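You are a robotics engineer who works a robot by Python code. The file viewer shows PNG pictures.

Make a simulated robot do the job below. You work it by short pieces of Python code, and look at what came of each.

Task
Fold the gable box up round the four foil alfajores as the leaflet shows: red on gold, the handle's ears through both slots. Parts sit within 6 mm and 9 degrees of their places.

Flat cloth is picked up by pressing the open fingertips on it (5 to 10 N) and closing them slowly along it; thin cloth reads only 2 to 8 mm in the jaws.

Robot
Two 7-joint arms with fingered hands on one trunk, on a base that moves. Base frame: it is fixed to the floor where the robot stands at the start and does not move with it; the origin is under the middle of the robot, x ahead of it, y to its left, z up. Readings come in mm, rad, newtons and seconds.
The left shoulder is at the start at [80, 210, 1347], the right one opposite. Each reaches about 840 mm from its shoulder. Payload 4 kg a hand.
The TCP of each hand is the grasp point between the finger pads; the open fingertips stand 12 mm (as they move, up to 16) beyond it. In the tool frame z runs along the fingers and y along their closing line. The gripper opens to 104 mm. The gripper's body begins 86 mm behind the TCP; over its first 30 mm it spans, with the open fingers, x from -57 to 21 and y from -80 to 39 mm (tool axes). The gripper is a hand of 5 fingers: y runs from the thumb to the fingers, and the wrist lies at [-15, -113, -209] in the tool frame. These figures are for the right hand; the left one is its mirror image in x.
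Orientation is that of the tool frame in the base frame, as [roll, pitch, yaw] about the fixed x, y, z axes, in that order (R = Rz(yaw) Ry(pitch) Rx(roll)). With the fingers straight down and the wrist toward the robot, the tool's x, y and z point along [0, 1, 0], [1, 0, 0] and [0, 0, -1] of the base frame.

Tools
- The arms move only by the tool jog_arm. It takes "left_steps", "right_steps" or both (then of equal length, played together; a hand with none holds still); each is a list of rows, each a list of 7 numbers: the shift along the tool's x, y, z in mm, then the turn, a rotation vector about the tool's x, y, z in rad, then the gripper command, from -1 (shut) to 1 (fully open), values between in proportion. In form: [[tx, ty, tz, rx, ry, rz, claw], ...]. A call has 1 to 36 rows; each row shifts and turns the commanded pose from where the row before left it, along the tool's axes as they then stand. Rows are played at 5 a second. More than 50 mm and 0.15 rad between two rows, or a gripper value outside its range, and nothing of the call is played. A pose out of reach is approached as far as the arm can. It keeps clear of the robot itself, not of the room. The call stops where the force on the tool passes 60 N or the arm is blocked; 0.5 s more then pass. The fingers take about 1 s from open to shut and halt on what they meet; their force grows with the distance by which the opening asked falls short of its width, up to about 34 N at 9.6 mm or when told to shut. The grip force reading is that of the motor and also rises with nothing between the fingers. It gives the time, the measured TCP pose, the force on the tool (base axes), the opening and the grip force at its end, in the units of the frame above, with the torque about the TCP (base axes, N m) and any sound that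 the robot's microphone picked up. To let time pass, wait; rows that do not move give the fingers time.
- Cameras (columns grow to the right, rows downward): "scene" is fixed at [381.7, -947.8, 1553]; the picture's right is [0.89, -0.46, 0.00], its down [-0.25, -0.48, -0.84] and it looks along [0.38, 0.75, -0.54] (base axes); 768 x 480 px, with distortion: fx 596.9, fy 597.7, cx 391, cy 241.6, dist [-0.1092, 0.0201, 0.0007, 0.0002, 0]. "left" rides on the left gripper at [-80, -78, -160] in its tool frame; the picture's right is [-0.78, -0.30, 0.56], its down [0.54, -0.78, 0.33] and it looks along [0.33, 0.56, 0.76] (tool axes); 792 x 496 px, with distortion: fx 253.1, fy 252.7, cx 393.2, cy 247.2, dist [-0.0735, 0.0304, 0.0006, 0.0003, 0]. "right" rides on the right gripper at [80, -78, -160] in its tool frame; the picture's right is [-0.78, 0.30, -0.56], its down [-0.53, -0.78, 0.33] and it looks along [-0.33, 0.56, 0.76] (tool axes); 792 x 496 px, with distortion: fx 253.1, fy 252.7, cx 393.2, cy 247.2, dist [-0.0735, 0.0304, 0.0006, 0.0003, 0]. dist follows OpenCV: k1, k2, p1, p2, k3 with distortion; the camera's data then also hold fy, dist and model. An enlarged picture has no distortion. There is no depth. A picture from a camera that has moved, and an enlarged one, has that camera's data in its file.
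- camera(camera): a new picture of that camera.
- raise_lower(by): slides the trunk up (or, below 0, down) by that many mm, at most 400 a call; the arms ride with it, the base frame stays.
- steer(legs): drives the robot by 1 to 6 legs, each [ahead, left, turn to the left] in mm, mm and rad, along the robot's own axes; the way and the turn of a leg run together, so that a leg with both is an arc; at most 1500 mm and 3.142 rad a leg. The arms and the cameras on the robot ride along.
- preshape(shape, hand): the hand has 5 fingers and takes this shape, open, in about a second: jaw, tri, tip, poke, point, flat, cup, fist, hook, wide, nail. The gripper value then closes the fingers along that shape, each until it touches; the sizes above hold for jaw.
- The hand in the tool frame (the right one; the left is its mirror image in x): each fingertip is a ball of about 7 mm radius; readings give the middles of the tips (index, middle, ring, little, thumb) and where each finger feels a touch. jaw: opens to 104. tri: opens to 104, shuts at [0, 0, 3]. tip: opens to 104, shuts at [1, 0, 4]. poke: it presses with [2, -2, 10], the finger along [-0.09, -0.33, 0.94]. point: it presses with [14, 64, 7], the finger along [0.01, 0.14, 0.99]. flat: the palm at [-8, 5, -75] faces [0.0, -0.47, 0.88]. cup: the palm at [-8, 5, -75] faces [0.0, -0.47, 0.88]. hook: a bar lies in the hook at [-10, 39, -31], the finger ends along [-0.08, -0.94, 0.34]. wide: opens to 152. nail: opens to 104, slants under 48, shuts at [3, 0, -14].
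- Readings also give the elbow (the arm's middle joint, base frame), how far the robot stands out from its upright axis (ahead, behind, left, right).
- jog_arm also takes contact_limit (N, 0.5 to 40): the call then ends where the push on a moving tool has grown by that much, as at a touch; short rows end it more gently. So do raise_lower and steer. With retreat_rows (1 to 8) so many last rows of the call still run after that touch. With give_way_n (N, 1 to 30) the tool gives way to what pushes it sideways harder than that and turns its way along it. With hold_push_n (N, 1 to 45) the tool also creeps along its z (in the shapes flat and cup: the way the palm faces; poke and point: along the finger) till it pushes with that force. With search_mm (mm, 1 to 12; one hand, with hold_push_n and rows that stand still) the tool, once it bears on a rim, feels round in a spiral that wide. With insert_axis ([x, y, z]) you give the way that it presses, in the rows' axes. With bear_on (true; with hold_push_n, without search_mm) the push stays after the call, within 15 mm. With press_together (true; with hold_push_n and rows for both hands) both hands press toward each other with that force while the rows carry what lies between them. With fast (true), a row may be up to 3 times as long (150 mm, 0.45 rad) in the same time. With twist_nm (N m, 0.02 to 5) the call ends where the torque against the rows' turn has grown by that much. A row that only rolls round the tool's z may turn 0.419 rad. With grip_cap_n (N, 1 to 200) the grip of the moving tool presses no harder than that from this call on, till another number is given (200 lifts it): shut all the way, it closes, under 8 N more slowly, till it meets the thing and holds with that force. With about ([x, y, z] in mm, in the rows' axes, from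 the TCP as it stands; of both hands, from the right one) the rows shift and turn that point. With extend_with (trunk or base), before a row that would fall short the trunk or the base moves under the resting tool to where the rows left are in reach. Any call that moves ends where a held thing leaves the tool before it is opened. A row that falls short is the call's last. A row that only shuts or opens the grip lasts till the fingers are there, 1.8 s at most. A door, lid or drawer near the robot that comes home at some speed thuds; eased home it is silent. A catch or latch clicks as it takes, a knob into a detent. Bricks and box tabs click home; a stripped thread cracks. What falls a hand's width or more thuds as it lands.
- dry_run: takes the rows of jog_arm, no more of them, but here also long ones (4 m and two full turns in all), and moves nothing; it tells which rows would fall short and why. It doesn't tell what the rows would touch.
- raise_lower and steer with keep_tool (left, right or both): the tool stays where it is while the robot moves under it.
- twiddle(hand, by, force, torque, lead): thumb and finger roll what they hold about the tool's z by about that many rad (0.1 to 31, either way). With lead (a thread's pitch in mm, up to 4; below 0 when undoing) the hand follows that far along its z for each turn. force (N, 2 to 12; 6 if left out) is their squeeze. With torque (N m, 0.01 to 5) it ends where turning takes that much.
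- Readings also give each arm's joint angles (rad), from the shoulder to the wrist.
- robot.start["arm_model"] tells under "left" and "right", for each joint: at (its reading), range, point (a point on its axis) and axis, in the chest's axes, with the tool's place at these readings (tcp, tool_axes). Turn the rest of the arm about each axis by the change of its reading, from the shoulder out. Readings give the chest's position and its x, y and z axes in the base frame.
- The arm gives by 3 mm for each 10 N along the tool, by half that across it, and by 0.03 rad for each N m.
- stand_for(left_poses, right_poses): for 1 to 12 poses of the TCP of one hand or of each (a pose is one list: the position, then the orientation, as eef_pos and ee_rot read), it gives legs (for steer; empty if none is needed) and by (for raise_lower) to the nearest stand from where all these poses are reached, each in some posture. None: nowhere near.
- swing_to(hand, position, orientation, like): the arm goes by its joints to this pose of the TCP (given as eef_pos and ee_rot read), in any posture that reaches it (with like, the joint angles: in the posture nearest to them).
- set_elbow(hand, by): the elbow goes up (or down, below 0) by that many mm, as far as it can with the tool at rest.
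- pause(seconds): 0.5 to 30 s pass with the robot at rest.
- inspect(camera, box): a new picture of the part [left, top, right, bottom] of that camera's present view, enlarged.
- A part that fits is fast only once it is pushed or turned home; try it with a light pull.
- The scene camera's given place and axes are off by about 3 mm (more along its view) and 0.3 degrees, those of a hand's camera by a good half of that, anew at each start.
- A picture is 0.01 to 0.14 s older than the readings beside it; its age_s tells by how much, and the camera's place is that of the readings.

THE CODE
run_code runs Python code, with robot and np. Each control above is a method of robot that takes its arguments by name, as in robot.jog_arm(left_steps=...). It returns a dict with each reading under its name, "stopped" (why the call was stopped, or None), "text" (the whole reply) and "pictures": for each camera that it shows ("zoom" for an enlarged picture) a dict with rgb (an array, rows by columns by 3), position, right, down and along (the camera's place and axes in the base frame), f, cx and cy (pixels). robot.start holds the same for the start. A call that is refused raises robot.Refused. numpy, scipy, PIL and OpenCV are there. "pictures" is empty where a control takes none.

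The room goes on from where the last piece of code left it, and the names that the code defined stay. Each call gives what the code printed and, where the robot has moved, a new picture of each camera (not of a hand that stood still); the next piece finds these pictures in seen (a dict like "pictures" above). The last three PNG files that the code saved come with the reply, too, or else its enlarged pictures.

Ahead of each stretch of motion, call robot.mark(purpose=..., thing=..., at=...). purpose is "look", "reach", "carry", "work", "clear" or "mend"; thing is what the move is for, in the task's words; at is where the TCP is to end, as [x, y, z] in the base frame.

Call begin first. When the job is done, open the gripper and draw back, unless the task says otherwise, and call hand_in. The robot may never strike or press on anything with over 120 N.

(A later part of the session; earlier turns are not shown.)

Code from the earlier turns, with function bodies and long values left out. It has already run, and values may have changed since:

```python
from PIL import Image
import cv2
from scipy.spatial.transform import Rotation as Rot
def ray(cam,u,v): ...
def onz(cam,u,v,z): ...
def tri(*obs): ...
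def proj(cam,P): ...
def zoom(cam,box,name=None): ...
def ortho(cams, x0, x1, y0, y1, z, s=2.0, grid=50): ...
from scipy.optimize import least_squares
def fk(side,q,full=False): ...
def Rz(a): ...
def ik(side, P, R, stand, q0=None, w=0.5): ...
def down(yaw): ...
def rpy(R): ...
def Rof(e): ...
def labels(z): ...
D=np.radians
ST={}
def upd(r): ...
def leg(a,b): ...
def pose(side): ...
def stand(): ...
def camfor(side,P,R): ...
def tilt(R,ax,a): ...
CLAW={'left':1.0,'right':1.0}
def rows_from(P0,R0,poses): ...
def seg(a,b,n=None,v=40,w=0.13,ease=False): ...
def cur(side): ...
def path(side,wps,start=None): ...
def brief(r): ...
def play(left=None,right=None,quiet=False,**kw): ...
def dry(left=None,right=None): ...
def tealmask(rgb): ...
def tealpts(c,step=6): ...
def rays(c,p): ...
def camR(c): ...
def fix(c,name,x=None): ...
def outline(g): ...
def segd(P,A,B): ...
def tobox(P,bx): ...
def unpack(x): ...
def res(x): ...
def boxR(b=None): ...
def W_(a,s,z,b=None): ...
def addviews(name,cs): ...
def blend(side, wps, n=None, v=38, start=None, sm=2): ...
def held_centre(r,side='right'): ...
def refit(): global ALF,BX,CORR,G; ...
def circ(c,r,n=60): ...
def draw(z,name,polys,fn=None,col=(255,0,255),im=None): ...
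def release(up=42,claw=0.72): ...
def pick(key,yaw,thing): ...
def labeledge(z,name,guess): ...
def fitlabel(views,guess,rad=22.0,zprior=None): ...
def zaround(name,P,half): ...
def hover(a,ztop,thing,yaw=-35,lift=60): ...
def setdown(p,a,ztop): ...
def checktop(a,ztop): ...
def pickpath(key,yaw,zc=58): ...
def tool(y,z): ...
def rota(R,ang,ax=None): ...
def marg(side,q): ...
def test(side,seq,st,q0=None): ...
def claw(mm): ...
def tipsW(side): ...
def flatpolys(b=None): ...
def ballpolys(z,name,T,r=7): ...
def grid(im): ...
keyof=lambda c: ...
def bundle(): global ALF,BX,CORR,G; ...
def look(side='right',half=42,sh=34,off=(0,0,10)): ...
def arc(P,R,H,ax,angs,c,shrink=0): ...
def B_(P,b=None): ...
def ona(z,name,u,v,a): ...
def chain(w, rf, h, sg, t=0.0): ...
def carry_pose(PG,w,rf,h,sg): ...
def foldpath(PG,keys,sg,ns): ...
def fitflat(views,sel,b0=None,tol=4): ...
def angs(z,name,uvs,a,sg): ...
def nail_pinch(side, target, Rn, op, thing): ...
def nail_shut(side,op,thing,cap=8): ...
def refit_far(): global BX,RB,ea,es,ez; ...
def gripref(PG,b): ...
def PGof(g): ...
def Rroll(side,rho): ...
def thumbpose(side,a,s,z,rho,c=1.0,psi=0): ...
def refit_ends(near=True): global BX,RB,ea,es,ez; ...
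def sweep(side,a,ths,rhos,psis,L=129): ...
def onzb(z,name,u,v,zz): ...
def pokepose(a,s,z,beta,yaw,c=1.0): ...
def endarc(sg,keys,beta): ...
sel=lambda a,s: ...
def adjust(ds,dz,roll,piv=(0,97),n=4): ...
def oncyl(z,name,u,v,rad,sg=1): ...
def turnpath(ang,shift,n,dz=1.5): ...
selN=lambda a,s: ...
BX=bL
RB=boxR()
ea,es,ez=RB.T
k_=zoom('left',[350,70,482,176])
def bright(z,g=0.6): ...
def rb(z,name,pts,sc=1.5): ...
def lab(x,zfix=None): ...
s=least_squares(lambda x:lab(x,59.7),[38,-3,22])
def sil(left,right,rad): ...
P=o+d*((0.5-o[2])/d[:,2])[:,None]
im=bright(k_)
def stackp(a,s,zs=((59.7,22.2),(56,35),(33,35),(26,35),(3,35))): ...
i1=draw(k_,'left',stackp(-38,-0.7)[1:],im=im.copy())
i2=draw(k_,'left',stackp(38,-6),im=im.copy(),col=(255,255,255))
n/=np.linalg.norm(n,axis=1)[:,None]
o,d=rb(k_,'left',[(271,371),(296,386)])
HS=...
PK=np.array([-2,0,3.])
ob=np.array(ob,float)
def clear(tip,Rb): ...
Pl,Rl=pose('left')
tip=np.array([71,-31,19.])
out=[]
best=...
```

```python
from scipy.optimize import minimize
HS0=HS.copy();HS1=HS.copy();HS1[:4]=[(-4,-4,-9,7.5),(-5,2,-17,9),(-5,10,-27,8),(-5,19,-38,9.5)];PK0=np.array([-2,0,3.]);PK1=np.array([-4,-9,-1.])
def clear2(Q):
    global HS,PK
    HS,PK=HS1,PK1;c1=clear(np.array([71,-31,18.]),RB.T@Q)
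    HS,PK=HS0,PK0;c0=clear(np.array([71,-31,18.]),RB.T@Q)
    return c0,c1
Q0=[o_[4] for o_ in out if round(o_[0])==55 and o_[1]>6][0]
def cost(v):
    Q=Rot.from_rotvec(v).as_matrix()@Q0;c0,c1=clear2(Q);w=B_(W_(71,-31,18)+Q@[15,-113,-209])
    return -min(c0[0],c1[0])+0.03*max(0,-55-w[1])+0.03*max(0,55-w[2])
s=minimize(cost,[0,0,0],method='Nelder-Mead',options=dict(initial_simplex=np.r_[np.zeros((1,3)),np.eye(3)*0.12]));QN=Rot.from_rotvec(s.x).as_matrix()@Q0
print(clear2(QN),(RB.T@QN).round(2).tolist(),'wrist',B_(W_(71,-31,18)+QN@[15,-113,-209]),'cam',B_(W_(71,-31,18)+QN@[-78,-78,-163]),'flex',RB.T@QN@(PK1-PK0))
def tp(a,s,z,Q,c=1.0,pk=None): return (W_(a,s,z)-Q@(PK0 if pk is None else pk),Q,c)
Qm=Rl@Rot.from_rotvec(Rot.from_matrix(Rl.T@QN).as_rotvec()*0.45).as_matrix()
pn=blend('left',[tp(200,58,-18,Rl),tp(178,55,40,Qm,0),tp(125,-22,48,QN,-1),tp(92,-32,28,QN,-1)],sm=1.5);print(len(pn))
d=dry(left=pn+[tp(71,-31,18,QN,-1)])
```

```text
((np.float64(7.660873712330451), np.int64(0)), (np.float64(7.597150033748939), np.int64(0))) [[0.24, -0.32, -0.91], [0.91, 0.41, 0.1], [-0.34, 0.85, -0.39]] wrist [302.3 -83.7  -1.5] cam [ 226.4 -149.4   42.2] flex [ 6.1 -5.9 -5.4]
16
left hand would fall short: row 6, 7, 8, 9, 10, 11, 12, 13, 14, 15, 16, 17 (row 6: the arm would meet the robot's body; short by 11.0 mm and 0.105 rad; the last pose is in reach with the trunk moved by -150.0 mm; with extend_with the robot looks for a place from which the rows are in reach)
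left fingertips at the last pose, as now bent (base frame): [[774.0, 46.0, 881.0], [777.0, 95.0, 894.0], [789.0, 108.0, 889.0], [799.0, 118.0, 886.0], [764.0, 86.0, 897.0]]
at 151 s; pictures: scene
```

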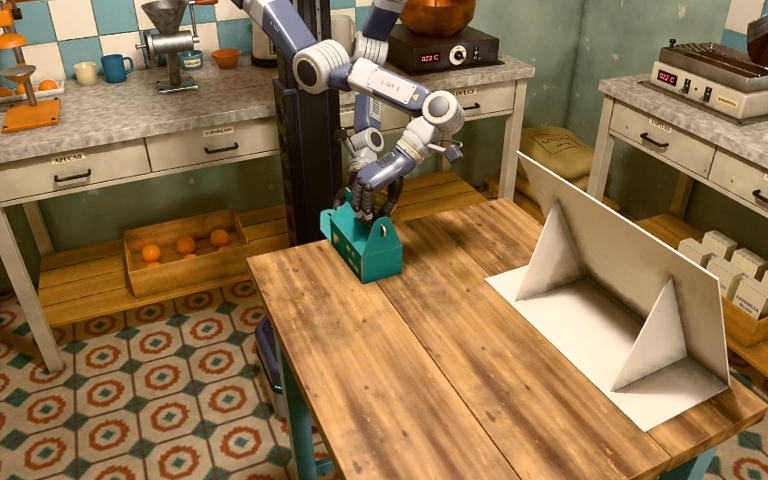

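```python
print(ST['left_joint angles'])
cands=[]
for ang,c,i,f,Q in out:
    w=B_(W_(71,-31,18)+Q@[15,-113,-209])
    if w[1]>-35:
        c0,c1=clear2(Q);cands.append((ang,min(c0[0],c1[0]),w,Q))
best=-9
def npath(Q):
    Qm=Rl@Rot.from_rotvec(Rot.from_matrix(Rl.T@Q).as_rotvec()*0.45).as_matrix()
    return blend('left',[tp(200,58,-18,Rl),tp(165,55,55,Qm,0),tp(120,-15,52,Q,-1),tp(92,-32,28,Q,-1)],sm=1.5)
short=[]
for ang,c,w,Q in cands:
    if c>best+0.4 and c>1.5:
        best=c;pn=npath(Q);t=robot.dry_run(left_steps=rows_from(*pose('left'),(pn+[tp(71,-31,18,Q,-1)])[:36]))['text'].split('\n')[0];short.append(Q)
        print(len(short)-1,round(ang),round(c,1),w,(RB.T@Q@[0.09,-0.33,0.94]).round(2).tolist(),len(pn),t[:230])
```

```text
[0.372, -0.463, -0.67, 1.265, 2.051, -0.168, -1.351]
0 75 1.6 [308.7 -33.    4.8] [-0.7, 0.06, -0.71] 16 left hand would fall short: row 6, 7, 8, 9, 10, 11, 12, 13, 14, 16, 17 (row 6: the arm would meet the robot's body; short by 16.0 mm and 0.122 rad; the last pose is in reach with the trunk moved by -100.0 mm; with extend_with the 
1 78 2.0 [309.  -32.7  11.3] [-0.68, 0.13, -0.72] 16 left hand would fall short: row 6, 7, 8, 9, 10, 11, 12, 13, 14, 16, 17 (row 6: the arm would meet the robot's body; short by 15.0 mm and 0.122 rad; the last pose is in reach with the trunk moved by -100.0 mm; with extend_with the 
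2 127 4.3 [257.1 112.6  55.6] [-0.91, 0.18, -0.37] 24 left hand would fall short: row 15, 16, 17, 18, 19, 20, 21, 22, 23, 24, 25 (row 15: the arm would meet the robot's body; short by 3.0 mm and 0.052 rad; another posture of the arm reaches the last pose; with extend_with the robot l
3 135 6.0 [232.8 137.8  62.9] [-0.95, 0.06, -0.32] 26 left hand would fall short: row 19, 20, 21, 22, 23, 24, 25, 26, 27 (row 19: the arm would meet the robot's body; short by 7.0 mm and 0.105 rad; another posture of the arm reaches the last pose; with extend_with the robot looks for
4 142 7.0 [203.8 157.8  76.4] [-0.95, -0.07, -0.31] 27 left hand would fall short: row 22, 23, 24, 25, 26, 27, 28 (row 22: joint 7 at its end (1 is at the shoulder); short by 5.0 mm and 0.087 rad; another posture of the arm reaches the last pose; with extend_with the robot looks for a
5 152 7.7 [166.8 181.9  64.6] [-0.94, -0.27, -0.2] 29 left hand would fall short: row 22, 23, 24, 25, 26, 27, 28, 29, 30 (row 22: joint 7 at its end (1 is at the shoulder); short by 3.0 mm and 0.052 rad; another posture of the arm reaches the last pose; with extend_with the robot loo
6 161 8.5 [170.8 169.  100. ] [-0.95, -0.24, -0.18] 30 left hand would fall short: row 25, 27, 29, 30, 31 (row 25: joint 7 at its end (1 is at the shoulder); short by 4.0 mm and 0.087 rad; another posture of the arm reaches the last pose; with extend_with the robot looks for a place f
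7 164 8.9 [163.9 172.8  98.7] [-0.95, -0.28, -0.15] 31 left hand would fall short: row 25, 26, 29, 30, 31, 32 (row 25: joint 7 at its end (1 is at the shoulder); short by 4.0 mm and 0.07 rad; another posture of the arm reaches the last pose; with extend_with the robot looks for a plac
at 151 s; pictures: scene
```

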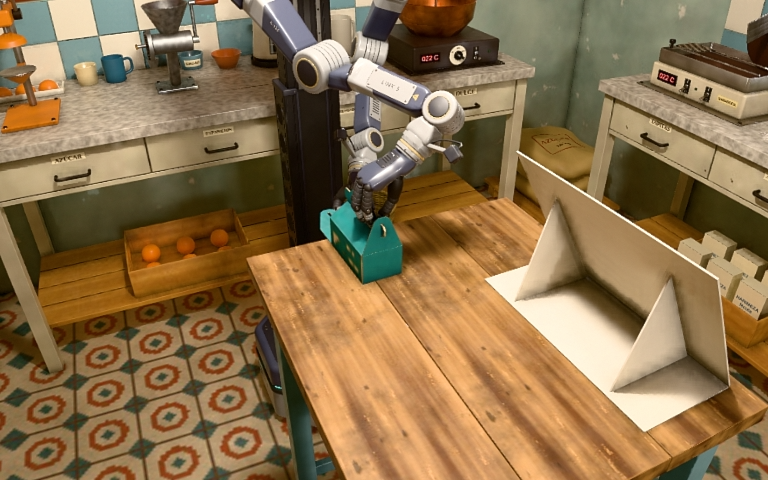

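```python
cp=np.array(ST['chest position']);CA=np.array(ST['chest axes']);SHL=cp+np.array([77,210.9,0])@CA;print(B_(SHL))
def wdist(Q,tip=(71,-31,18)): return np.linalg.norm(W_(*tip)+Q@(np.array([15,-113,-209])-PK0)-SHL)
res_=[]
for lim in (570,585,600,625):
    def cost(v):
        Q=Rot.from_rotvec(v).as_matrix()@Q0;c0,c1=clear2(Q);return -min(c0[0],c1[0])+0.5*max(0,wdist(Q)-lim)
    s=min([minimize(cost,v0,method='Nelder-Mead',options=dict(initial_simplex=v0+np.r_[np.zeros((1,3)),np.eye(3)*0.15])) for v0 in (np.zeros(3),np.array([0,0,-.3]),np.array([0.15,0.15,-.15]))],key=lambda s:s.fun)
    Q=Rot.from_rotvec(s.x).as_matrix()@Q0;res_.append(Q)
    Qm=Rl@Rot.from_rotvec(Rot.from_matrix(Rl.T@Q).as_rotvec()*0.3).as_matrix()
    pn=blend('left',[tp(190,62,-12,Rl),tp(150,75,35,Rl,0),tp(108,25,45,Qm,-1),tp(95,-31,30,Q,-1)],sm=1.5)
    t=robot.dry_run(left_steps=rows_from(*pose('left'),pn+[tp(71,-31,18,Q,-1)]))['text'].split('\n')[0]
    print(lim,round(wdist(Q)),[(round(float(a),1),int(b)) for a,b in clear2(Q)],(RB.T@Q@[0.09,-0.33,0.94]).round(2).tolist(),B_(W_(71,-31,18)+Q@[15,-113,-209]),t[:260])
```

```text
[417.8 317.3 515.8]
570 570 [(4.5, 17), (4.5, 13)] [-0.5, -0.49, -0.72] [ 204.8 -108.7  198.9] every row is in reach
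585 576 [(4.8, 17), (4.7, 13)] [-0.51, -0.47, -0.72] [ 205.6 -114.8  195.6] every row is in reach
600 596 [(5.9, 0), (5.3, 0)] [-0.54, -0.39, -0.75] [ 209.8 -133.4  182.1] left hand would fall short: row 19 (row 19: the arm would meet the other arm; short by 9.0 mm and 0.0 rad; the last pose is in reach with the trunk moved by -50.0 mm; with extend_with the robot looks for a place from which the rows are in reach)
625 625 [(6.3, 14), (5.5, 0)] [-0.65, -0.24, -0.72] [302.6 -79.4  44.3] left hand would fall short: row 14, 15 (row 14: joint 4 at its end (1 is at the shoulder); short by 4.0 mm and 0.035 rad; the last pose is in reach with the trunk moved by -100.0 mm; with extend_with the robot looks for a place from which the rows are in reach
at 151 s; pictures: scene
```

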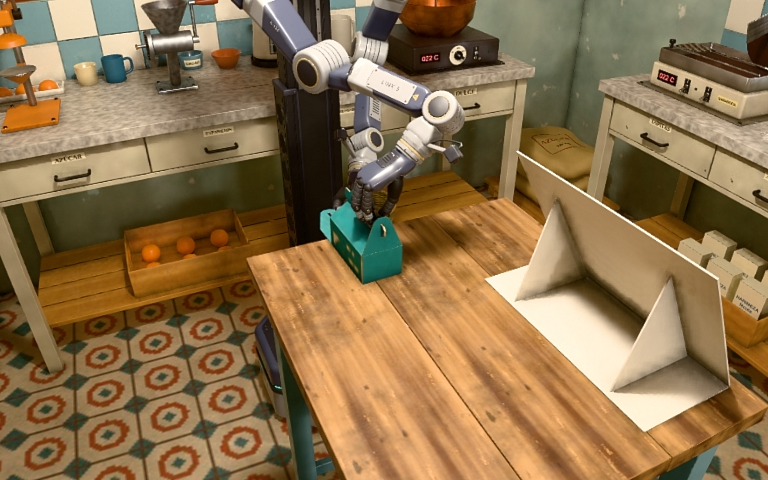

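```python
def natR(gam,yaw):
    f=-np.cos(D(yaw))*ea-np.sin(D(yaw))*es;g=D(gam);return tool(np.cos(g)*f+np.sin(g)*ez,np.sin(g)*f-np.cos(g)*ez)
QP=natR(20,14);PT=np.array([-14,63,0.])
hov=tp(108,-24,66,QP,1.0,PT);print(B_(hov[0]),B_(hov[0]+QP@[15,-113,-209]))
Qm=Rl@Rot.from_rotvec(Rot.from_matrix(Rl.T@QP).as_rotvec()*0.25).as_matrix()
pn=blend('left',[tp(190,64,-12,Rl),tp(160,65,42,Qm),hov],sm=1.5);print(len(pn))
fin=seg(hov,tp(71,-31,20,QP,1.0,PT),n=3)
d=dry(left=pn+fin)
```

```text
[162.1   3.9  44.5] [330.8  61.4 202.2]
12
every row is in reach
left fingertips at the last pose, as now bent (base frame): [[799.0, 100.0, 859.0], [815.0, 116.0, 905.0], [832.0, 119.0, 911.0], [844.0, 120.0, 917.0], [800.0, 118.0, 899.0]]
at 151 s; pictures: scene
```

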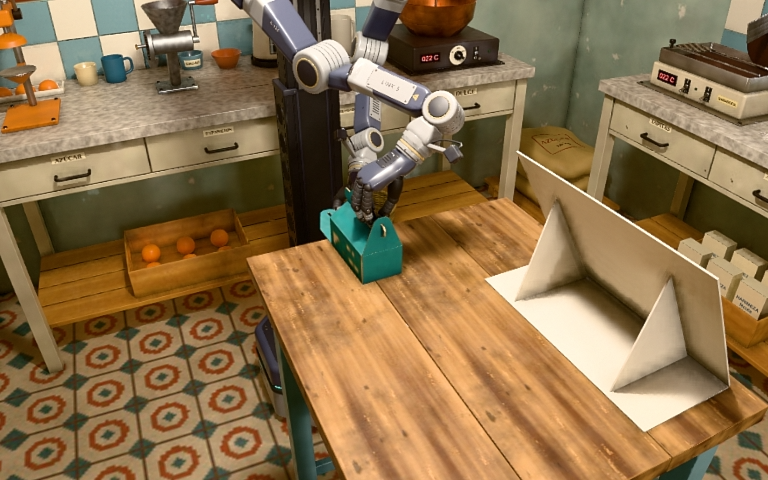

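```python
robot.mark(purpose='mend',thing='front stack of alfajores back to the middle of the box floor',at=fin[-1][0].tolist())
r=play(left=pn,quiet=True)
r=upd(robot.preshape(shape='point',hand='left'));CLAW['left']=1.0;brief(r);print(r['left_fingertips'],B_(tipsW('left')))
m_=zaround('left',W_(65,-5,45),62);Image.fromarray(bright(m_)).save('z1.png');print(B_(fix(m_,'left')['position']))
```

```text
t 155.8 stopped None
  left [808.1, 137.1, 906.6] [2.792, 0.0, -0.236] F [-0.7, -0.1, -0.1] gap 0.0 gf 0.1 el [1150.0, 403.7, 1079.3]
  right [803.0, -73.4, 972.1] [2.983, 0.006, -1.63] F [1.6, -3.5, 3.7] gap 1.5 gf 17.6 el [813.6, 201.8, 1195.8]
  > right_touch: [[5.8, 3.1, 3.0], [-9.7, 3.4, 2.3], -, -, [0.1, -0.7, 2.4]]
[[-12.2, 60.0, 1.9], [10.3, -7.5, -55.3], [24.5, -10.0, -59.8], [36.7, -11.0, -61.2], [-17.7, 33.6, -27.5]] [[109.2 -19.5  63.3]
 [184.7  21.7  93.9]
 [185.2  36.4  97.3]
 [183.8  48.6  98.2]
 [144.4 -16.7  81.8]]
[306.  -41.7 169.1]
at 156 s; pictures: scene, left, z1.png
```

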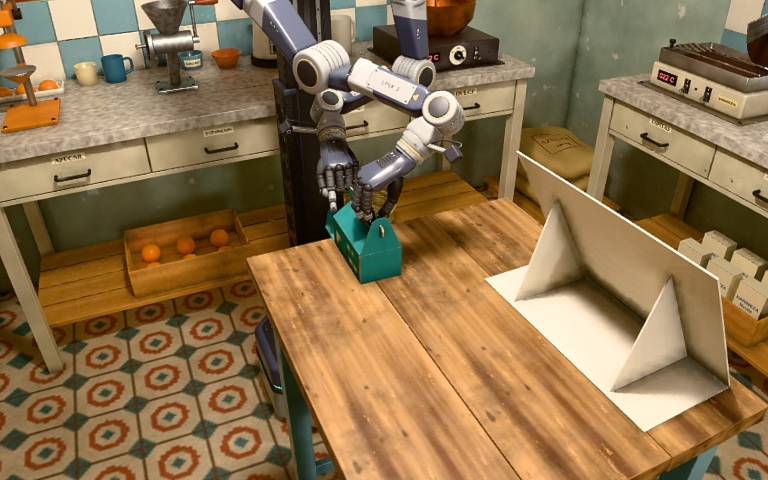

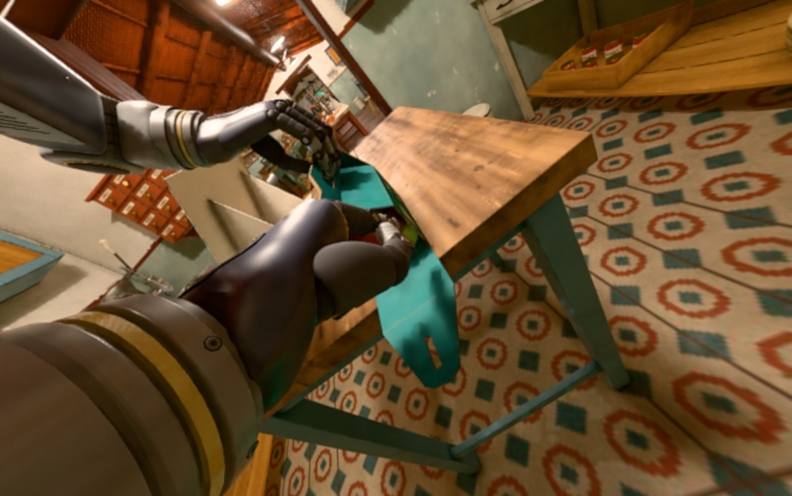

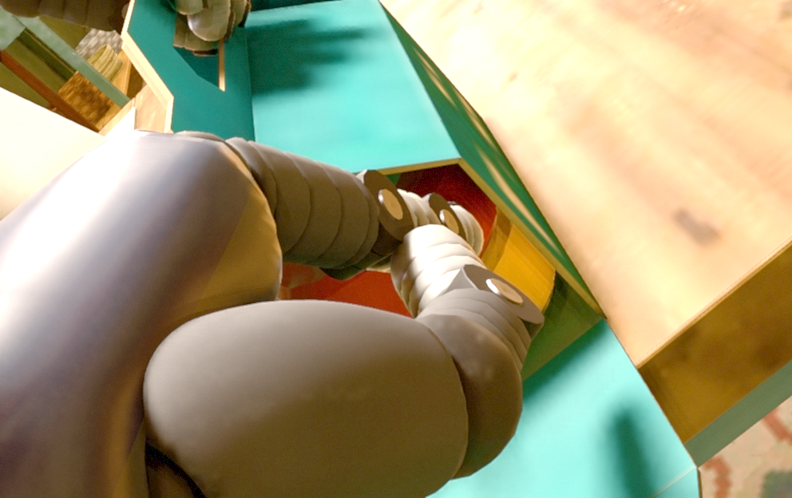

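```python
e2=zoom('scene',[290,170,480,290],'z2.png');f2=zoom('right',[260,220,520,430],'z1.png');m2=zoom('left',[350,220,490,400],'z3.png')
b=BX.copy()
for tol in (14,8,3): b=fitflat([(m2,'left')],lambda a,s:(a>100)&(np.abs(s)<60),b0=b,tol=tol)
print(BX,np.degrees(BX[3]))
```

```text
fit [803.4 -28.7] -5.05 401 med 1.0
fit [802.9 -28.2] -5.28 401 med 0.83
fit [803.1 -27. ] -5.22 325 med 0.44
[802.3 -24.8 862.1  -0. ] -0.06907639682838383
at 156 s; pictures: z2.png, z1.png, z3.png
```

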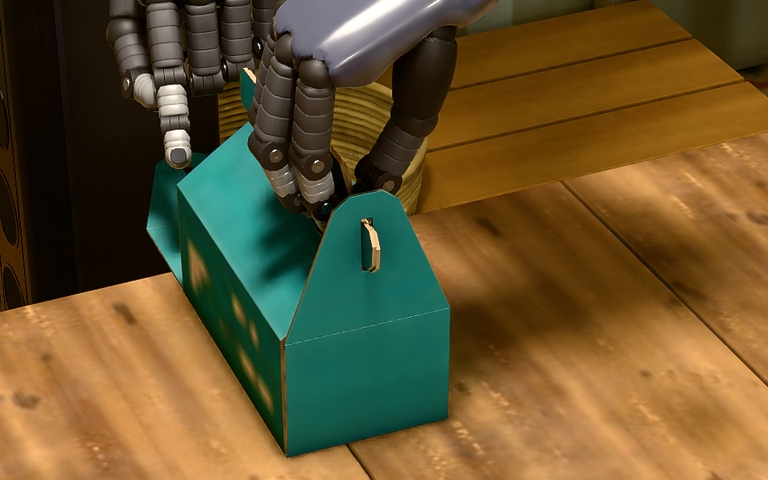

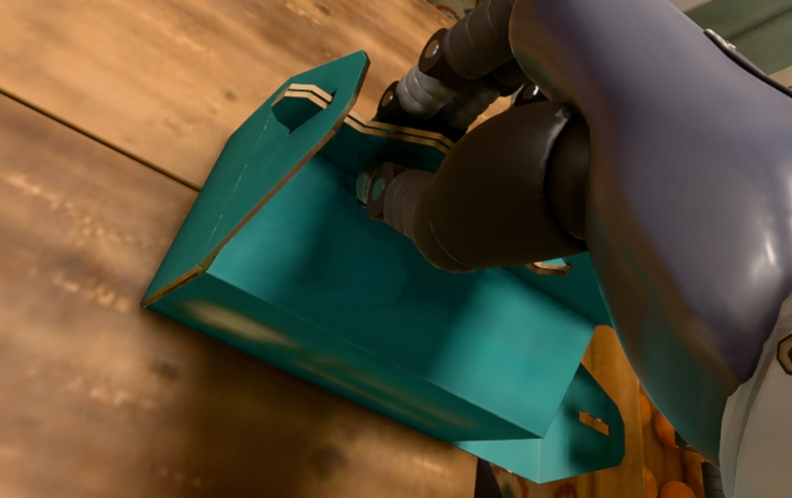

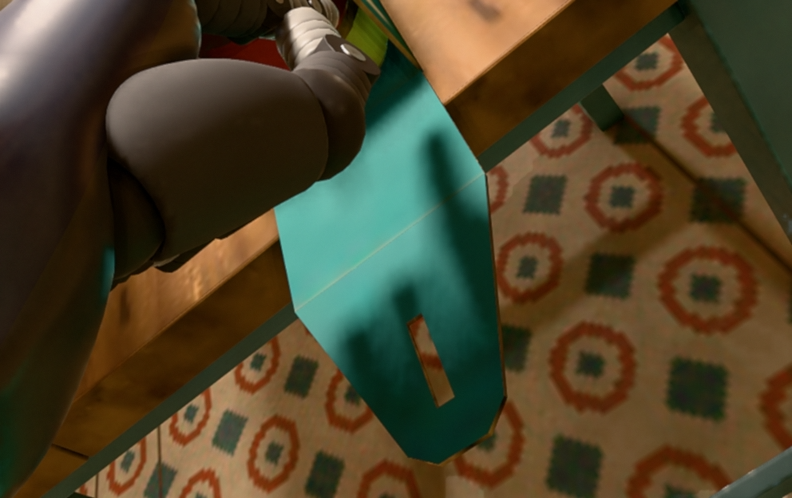

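```python
def fitcorners(obsl,b0):
    def f(x):
        b=np.array([x[0],x[1],b0[2],x[2]/100]);o=[]
        for z,n,P,uv,w in obsl:
            oo,d=ray(fix(z,n),*uv);o.append(np.cross(W_(*P,b)-oo,d)*w)
        return np.concatenate(o)
    s=least_squares(f,[b0[0],b0[1],b0[3]*100]);b=np.array([s.x[0],s.x[1],b0[2],s.x[2]/100]);print(b[:2],np.degrees(b[3]).round(2),np.linalg.norm(s.fun.reshape(-1,3),axis=1).round(1));return b
ol=[(e2,'scene',(-80.9,-41.7,-0.9),(288,456),1),(e2,'scene',(-80.9,41.7,-0.9),(447,418),1),(e2,'scene',(77.7,-42.6,65.5),(177,183),1),(e2,'scene',(-80.9,41.7,65),(449,308),1),
(f2,'right',(-80.9,41.7,-0.9),(143,305),1),(f2,'right',(77.7,42.6,65.5),(542,437),1),(m_,'left',(77.7,-42.6,65.5),(461,160),1),(m_,'left',(80,-41.7,0),(606,320),1)]
BX=fitcorners(ol,b);RB=boxR();ea,es,ez=RB.T
def wire():
    L=[]
    for a in(77.7,-77.7): L.append([W_(a,s,z) for s,z in((41.7,0),(41.7,65),(0,93),(-41.7,65),(-41.7,0),(41.7,0))])
    for s,z in((41.7,0),(41.7,65),(-41.7,65),(-41.7,0)): L.append([W_(77.7,s,z),W_(-77.7,s,z)])
    L.append([W_(a,s,0) for a,s in((80,41.7),(146,41.7),(211,15.8),(217,8),(217,-8),(211,-15.8),(146,-41.7),(80,-41.7))]);return L
draw(m_,'left',wire()+stackp(37,-5.5),'z1.png',im=bright(m_));draw(m2,'left',wire(),'z3.png');draw(e2,'scene',wire(),'z2.png')
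print(B_(tipsW('left')[0]),B_(pose('right')[0]))
```

```text
[805.4 -24.2] -4.4 [0.6 1.2 0.9 2.2 1.7 0.2 1.6 1.2]
[106.7 -30.8  63.3] [-49.2   1.4 110. ]
at 156 s; pictures: z1.png, z3.png, z2.png
```

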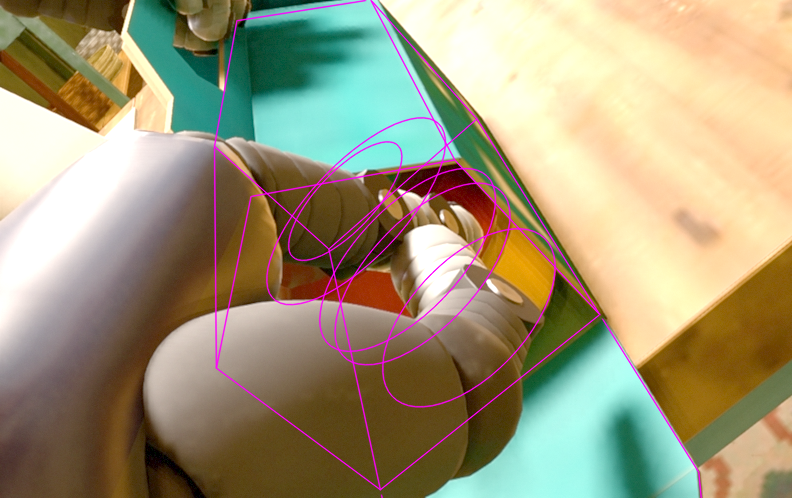

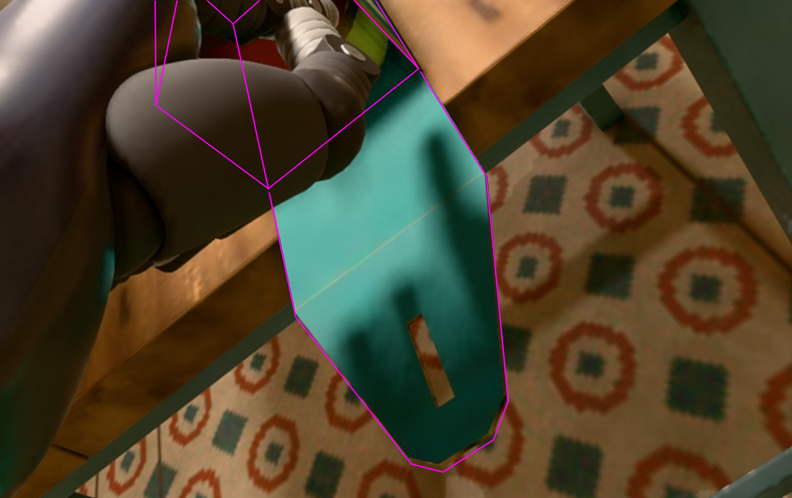

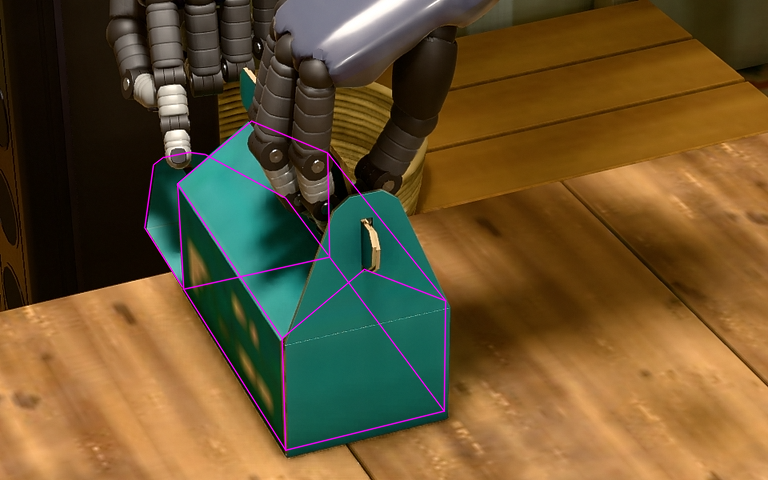

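```python
PT=np.array(ST['left_fingertips'][0]);QP=natR(20,14)
ps=path('left',[(*tp(84,-30.5,31,QP,1.0,PT),dict(n=3)),(*tp(77,-31,19,QP,1.0,PT),dict(n=3))])
r=play(left=ps+[ps[-1]]);print(r['left_fingertips'][0],B_(tipsW('left')[0]))
m_=zaround('left',W_(60,-15,35),50);draw(m_,'left',wire()[:1]+stackp(37,-5.5)[3:]+ballpolys(m_,'left',tipsW('left')[:1]),'z1.png',im=bright(m_));Image.fromarray(bright(m_)).save('z2.png')
```

```text
t 157.7 stopped None
  left [809.7, 106.5, 864.4] [2.792, 0.0, -0.321] F [0.5, -0.3, -0.4] gap 0.0 gf 0.1 el [1141.5, 406.6, 1078.8]
  right [802.9, -73.2, 972.1] [2.983, 0.006, -1.632] F [0.8, -1.5, 6.0] gap 1.7 gf 18.0 el [813.6, 201.8, 1195.8]
  > right_touch: [[6.2, 3.5, 3.1], [-10.2, 3.1, 2.1], [-31.0, 1.4, 6.1], -, [0.8, -0.8, 3.7]]
  > left joints allow a turn about the tool's z of: [0.349, -2.094]
[-12.9, 58.6, 3.4] [ 79.2 -31.8  19.2]
at 158 s; pictures: scene, left, z1.png, z2.png
```

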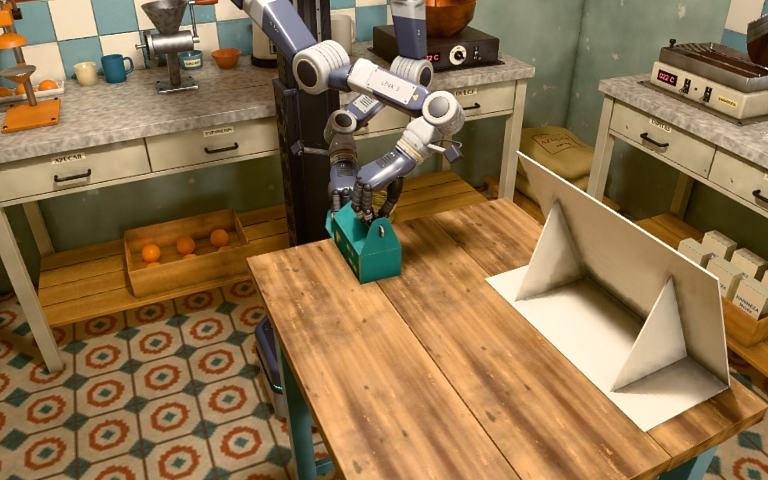

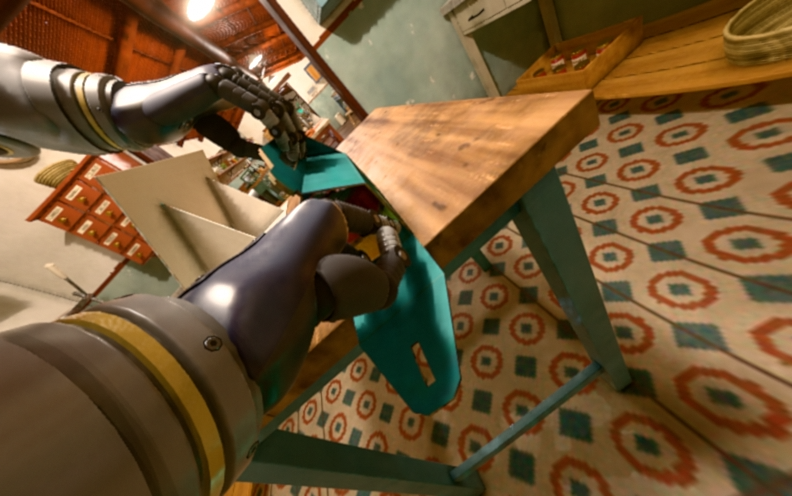

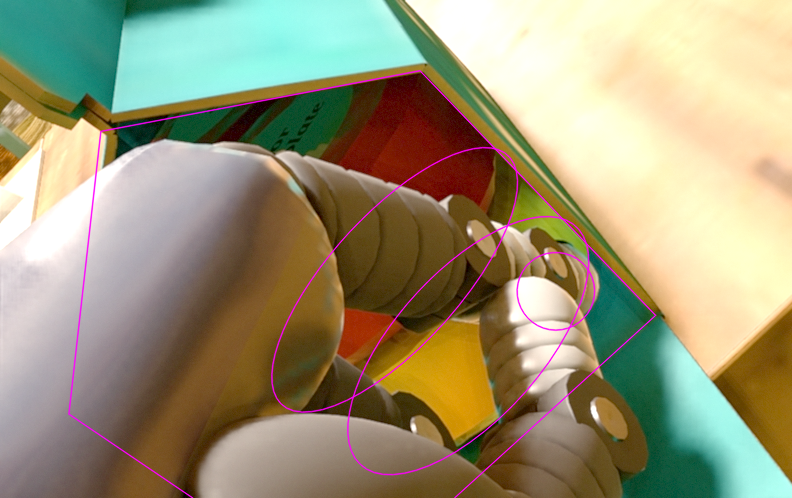

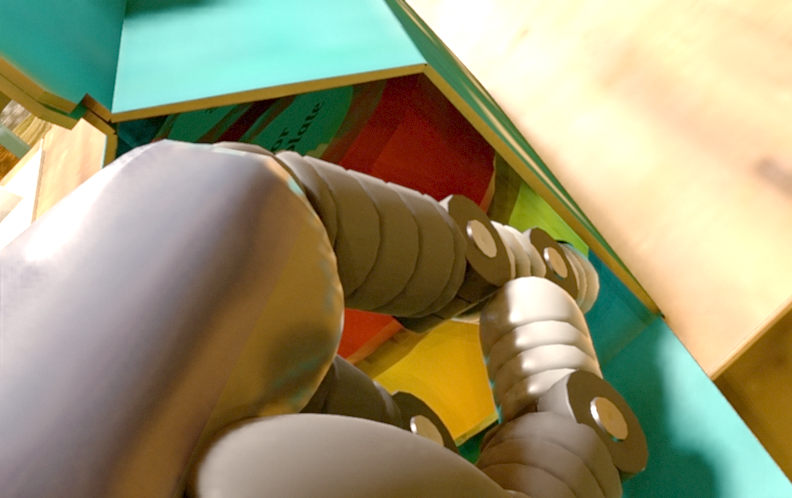

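```python
def tipmove(da,ds,dz=0,n=3,hold=1):
    P,R=pose('left');ps=path('left',[(P+ea*da+es*ds+ez*dz,R,1.0,dict(n=n))]);r=play(left=ps+[ps[-1]]*hold,quiet=True)
    t=r.get('left_touch');P,R=pose('left')
    print(r['stopped'],'tip',r['left_fingertips'][0],B_(tipsW('left')[0]),'touch',[None if x is None else B_(P+R@np.array(x)) for x in t] if t else None,r.get('left_mean force'),r['right_force']);return r
r=tipmove(-7.5,0.5,n=4)
m_=zaround('left',W_(60,-15,35),50);Image.fromarray(bright(m_)).save('z2.png')
```

```text
None tip [-12.9, 58.6, 3.4] [ 70.4 -32.2  18.3] touch None None [0.8, -2.6, 5.8]
at 159 s; pictures: scene, left, z2.png
```

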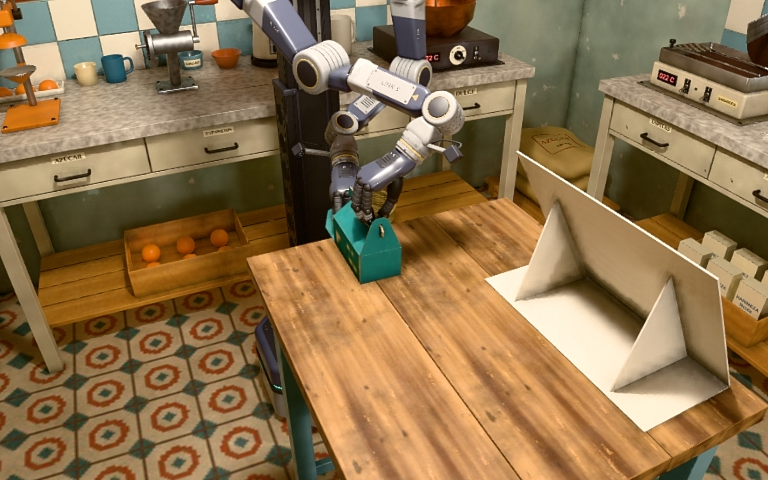

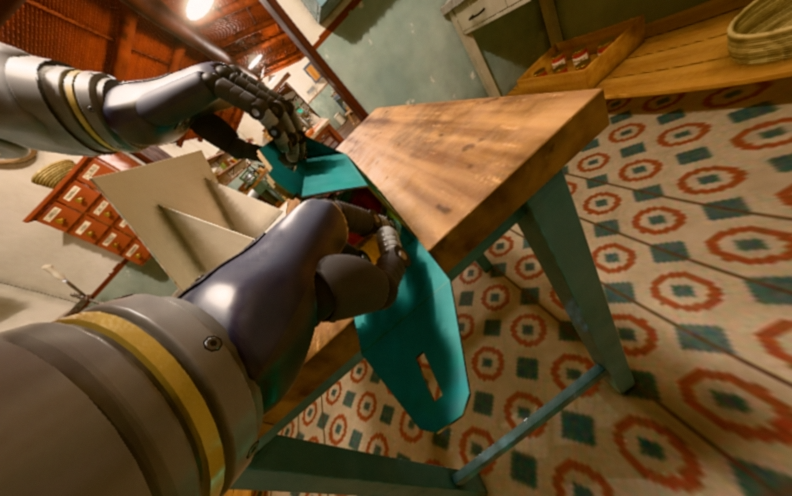

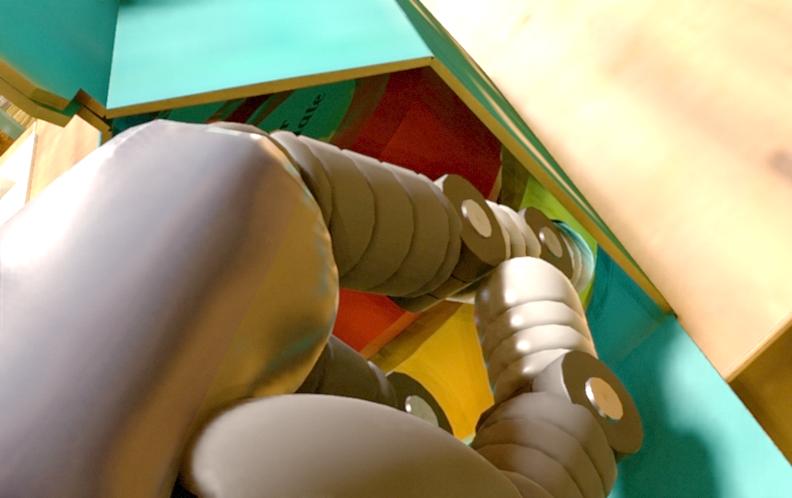

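```python
m0=m_
r=tipmove(0,6,n=5,hold=2)
m_=zaround('left',W_(60,-15,35),50);Image.fromarray(bright(m_)).save('z2.png')
```

```text
None tip [-15.5, 67.9, -3.8] [ 65.2 -27.9  27.9] touch [array([ 56.7, -25.5,  25.1]), None, None, None, None] [-0.24, 0.47, -0.37] [0.9, -1.5, 4.9]
at 161 s; pictures: scene, left, z2.png
```

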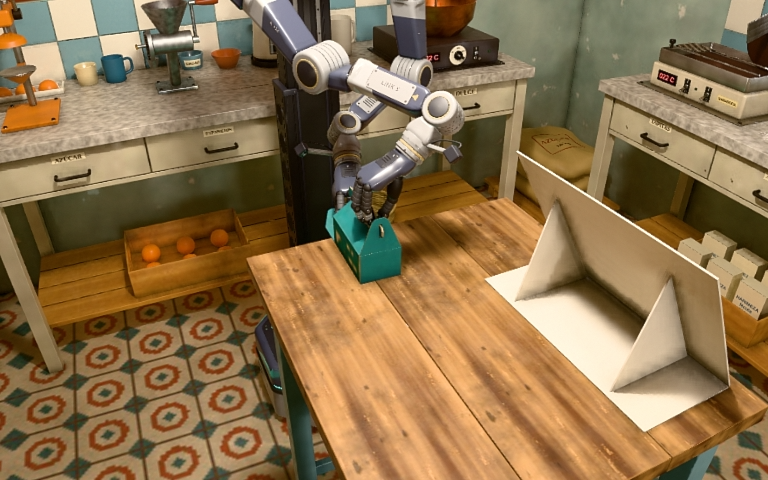

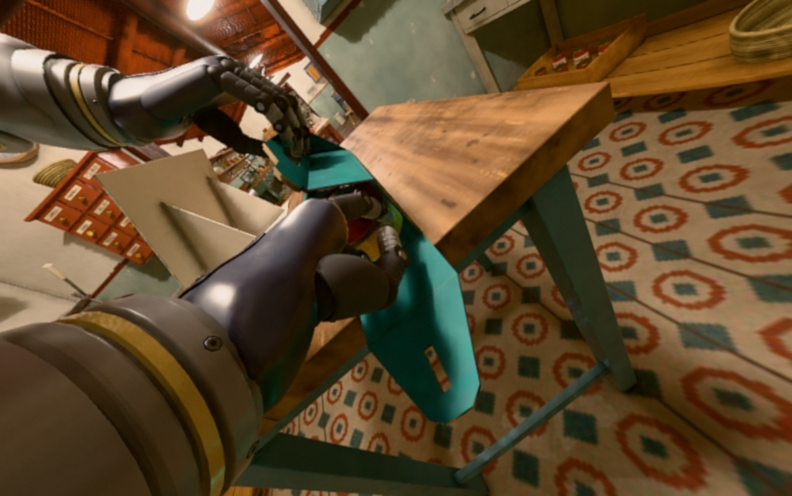

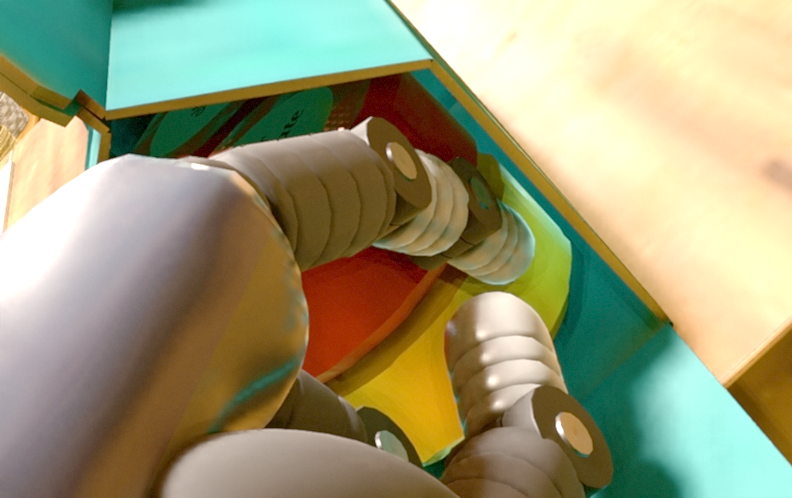

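```python
m3=zaround('left',W_(55,-15,38),42);im=bright(m3);Image.fromarray(cv2.resize(im,None,fx=1.5,fy=1.5,interpolation=cv2.INTER_CUBIC)).save('z1.png')
i2=draw(m3,'left',wire()[:1]+stackp(32,-1.5),im=im.copy());Image.fromarray(cv2.resize(i2,None,fx=1.5,fy=1.5,interpolation=cv2.INTER_CUBIC)).save('z2.png')
print(B_(fix(m3,'left')['position']))
```

```text
[266.6 -45.5 124.8]
at 161 s; pictures: z1.png, z2.png
```

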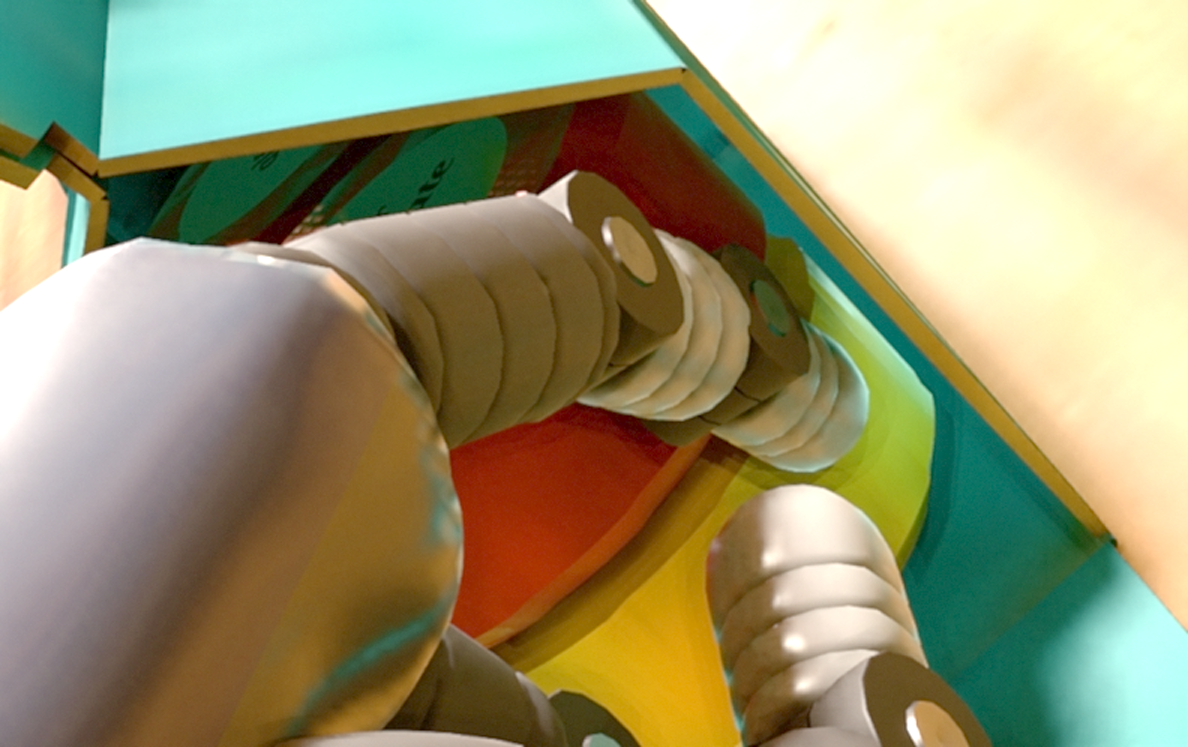

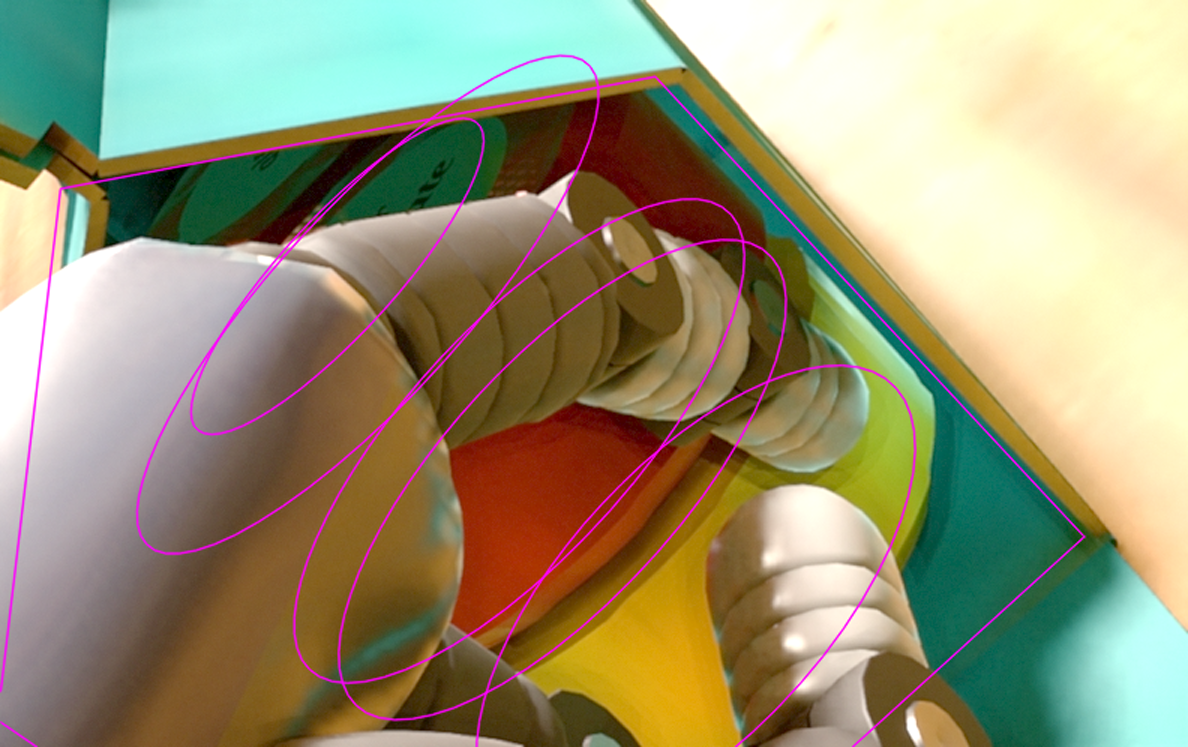

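```python
import inspect as _i
P,R=pose('left');print(B_(P),ST['left_fingertips'],[B_(t) for t in tipsW('left')],ST['left_shape'])
c=robot.camera(camera='left')['pictures']['left'];Image.fromarray(c['rgb']).save('z1.png');print(B_(np.array(c['position'])))
c=robot.camera(camera='scene')['pictures']['scene'];Image.fromarray(c['rgb']).save('z2.png')
c=robot.camera(camera='right')['pictures']['right'];Image.fromarray(c['rgb']).save('z3.png');print(B_(np.array(c['position'])))
```

```text
[122.    2.5   1.2] [[-15.5, 67.9, -3.8], [10.2, -7.8, -58.4], [25.0, -8.7, -63.6], [37.2, -9.9, -66.7], [-17.9, 30.6, -26.8]] [array([ 65.2, -27.9,  27.9]), array([146. ,  19. ,  53.5]), array([144.9,  34. ,  58.1]), array([144. ,  46.3,  60.6]), array([107.4, -19.7,  36.8])] point
[265.5 -46.4 125.9]
[-128.2  104.1  256.7]
at 161 s; pictures: z1.png, z2.png, z3.png
```

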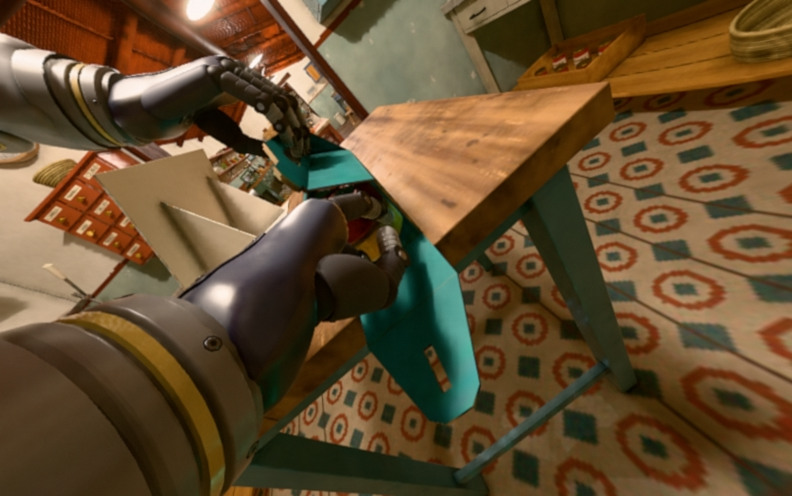

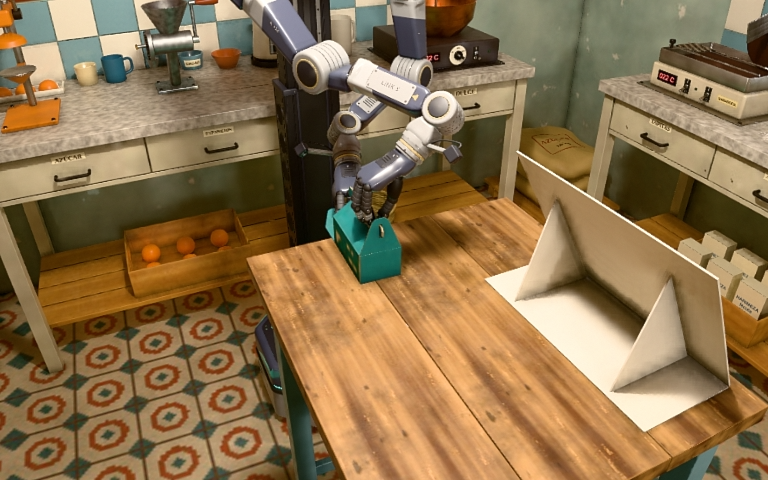

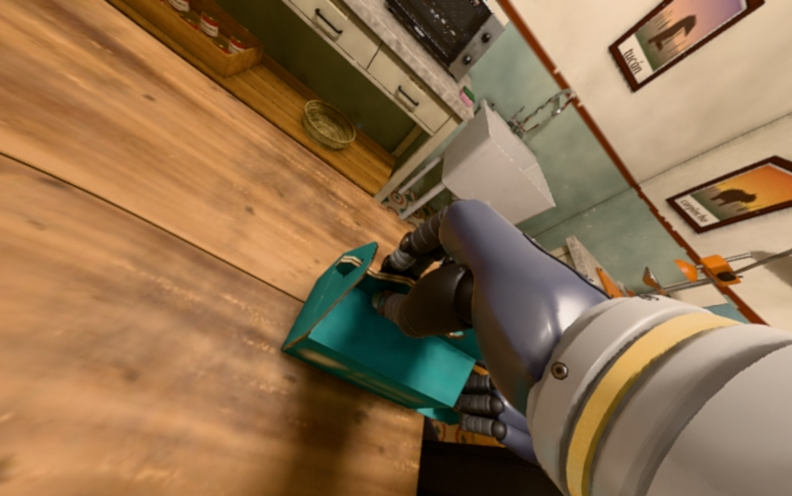

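```python
P,R=pose('left')
w=[(P+ea*22+es*2,R,1.0),(P+ea*42+es*16+ez*44,R,1.0)]
ps=blend('left',w,v=18,sm=1)
print(len(ps));dry(left=ps)
robot.mark(purpose='clear',thing='front alfajor stack',at=[float(x) for x in w[-1][0]])
r=play(left=ps+[ps[-1]])
print(ST['left_fingertips'],[B_(t) for t in tipsW('left')])
z=zaround('left',W_(60,0,40),50)
im=bright(z,0.7)
Image.fromarray(im).save('z1.png')
im=draw(z,'left',wire(),im=im.copy(),col=(255,255,0))
draw(z,'left',stackp(38,0),'z2.png',im=im)
print(z['rgb'].shape,B_(np.array(z['position'])))
```

```text
5
every row is in reach
left fingertips at the last pose, as now bent (base frame): [[801.0, 84.0, 934.0], [853.0, 160.0, 958.0], [869.0, 159.0, 963.0], [881.0, 157.0, 967.0], [812.0, 126.0, 943.0]]
t 162.4 stopped None
  left [839.5, 138.4, 906.6] [2.794, -0.001, -0.324] F [0.4, 0.4, -0.7] gap 95.8 gf 0.0 el [1182.9, 425.4, 1083.3]
  right [802.6, -72.7, 972.3] [2.984, 0.005, -1.63] F [1.0, -0.8, 4.8] gap 3.1 gf 17.7 el [817.8, 199.2, 1195.6]
  > right_touch: [[6.2, 2.9, 2.9], [-9.3, 2.8, 1.4], [-29.4, 1.6, 6.6], -, [0.3, -1.3, 3.6]]
  > left joints allow a turn about the tool's z of: [0.524, -1.92]
[[-13.7, 63.0, -0.4], [10.2, -7.8, -58.4], [25.0, -8.7, -63.6], [37.2, -9.9, -66.7], [-17.9, 30.6, -26.8]] [array([110.8,  -6.2,  66.3]), array([188.6,  38. ,  96.8]), array([187.6,  53. , 101.4]), array([186.7,  65.4, 103.9]), array([150.1,  -0.7,  80.1])]
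(498, 792, 3) [307.9 -27.5 169. ]
at 162 s; pictures: scene, left, z1.png, z2.png
```

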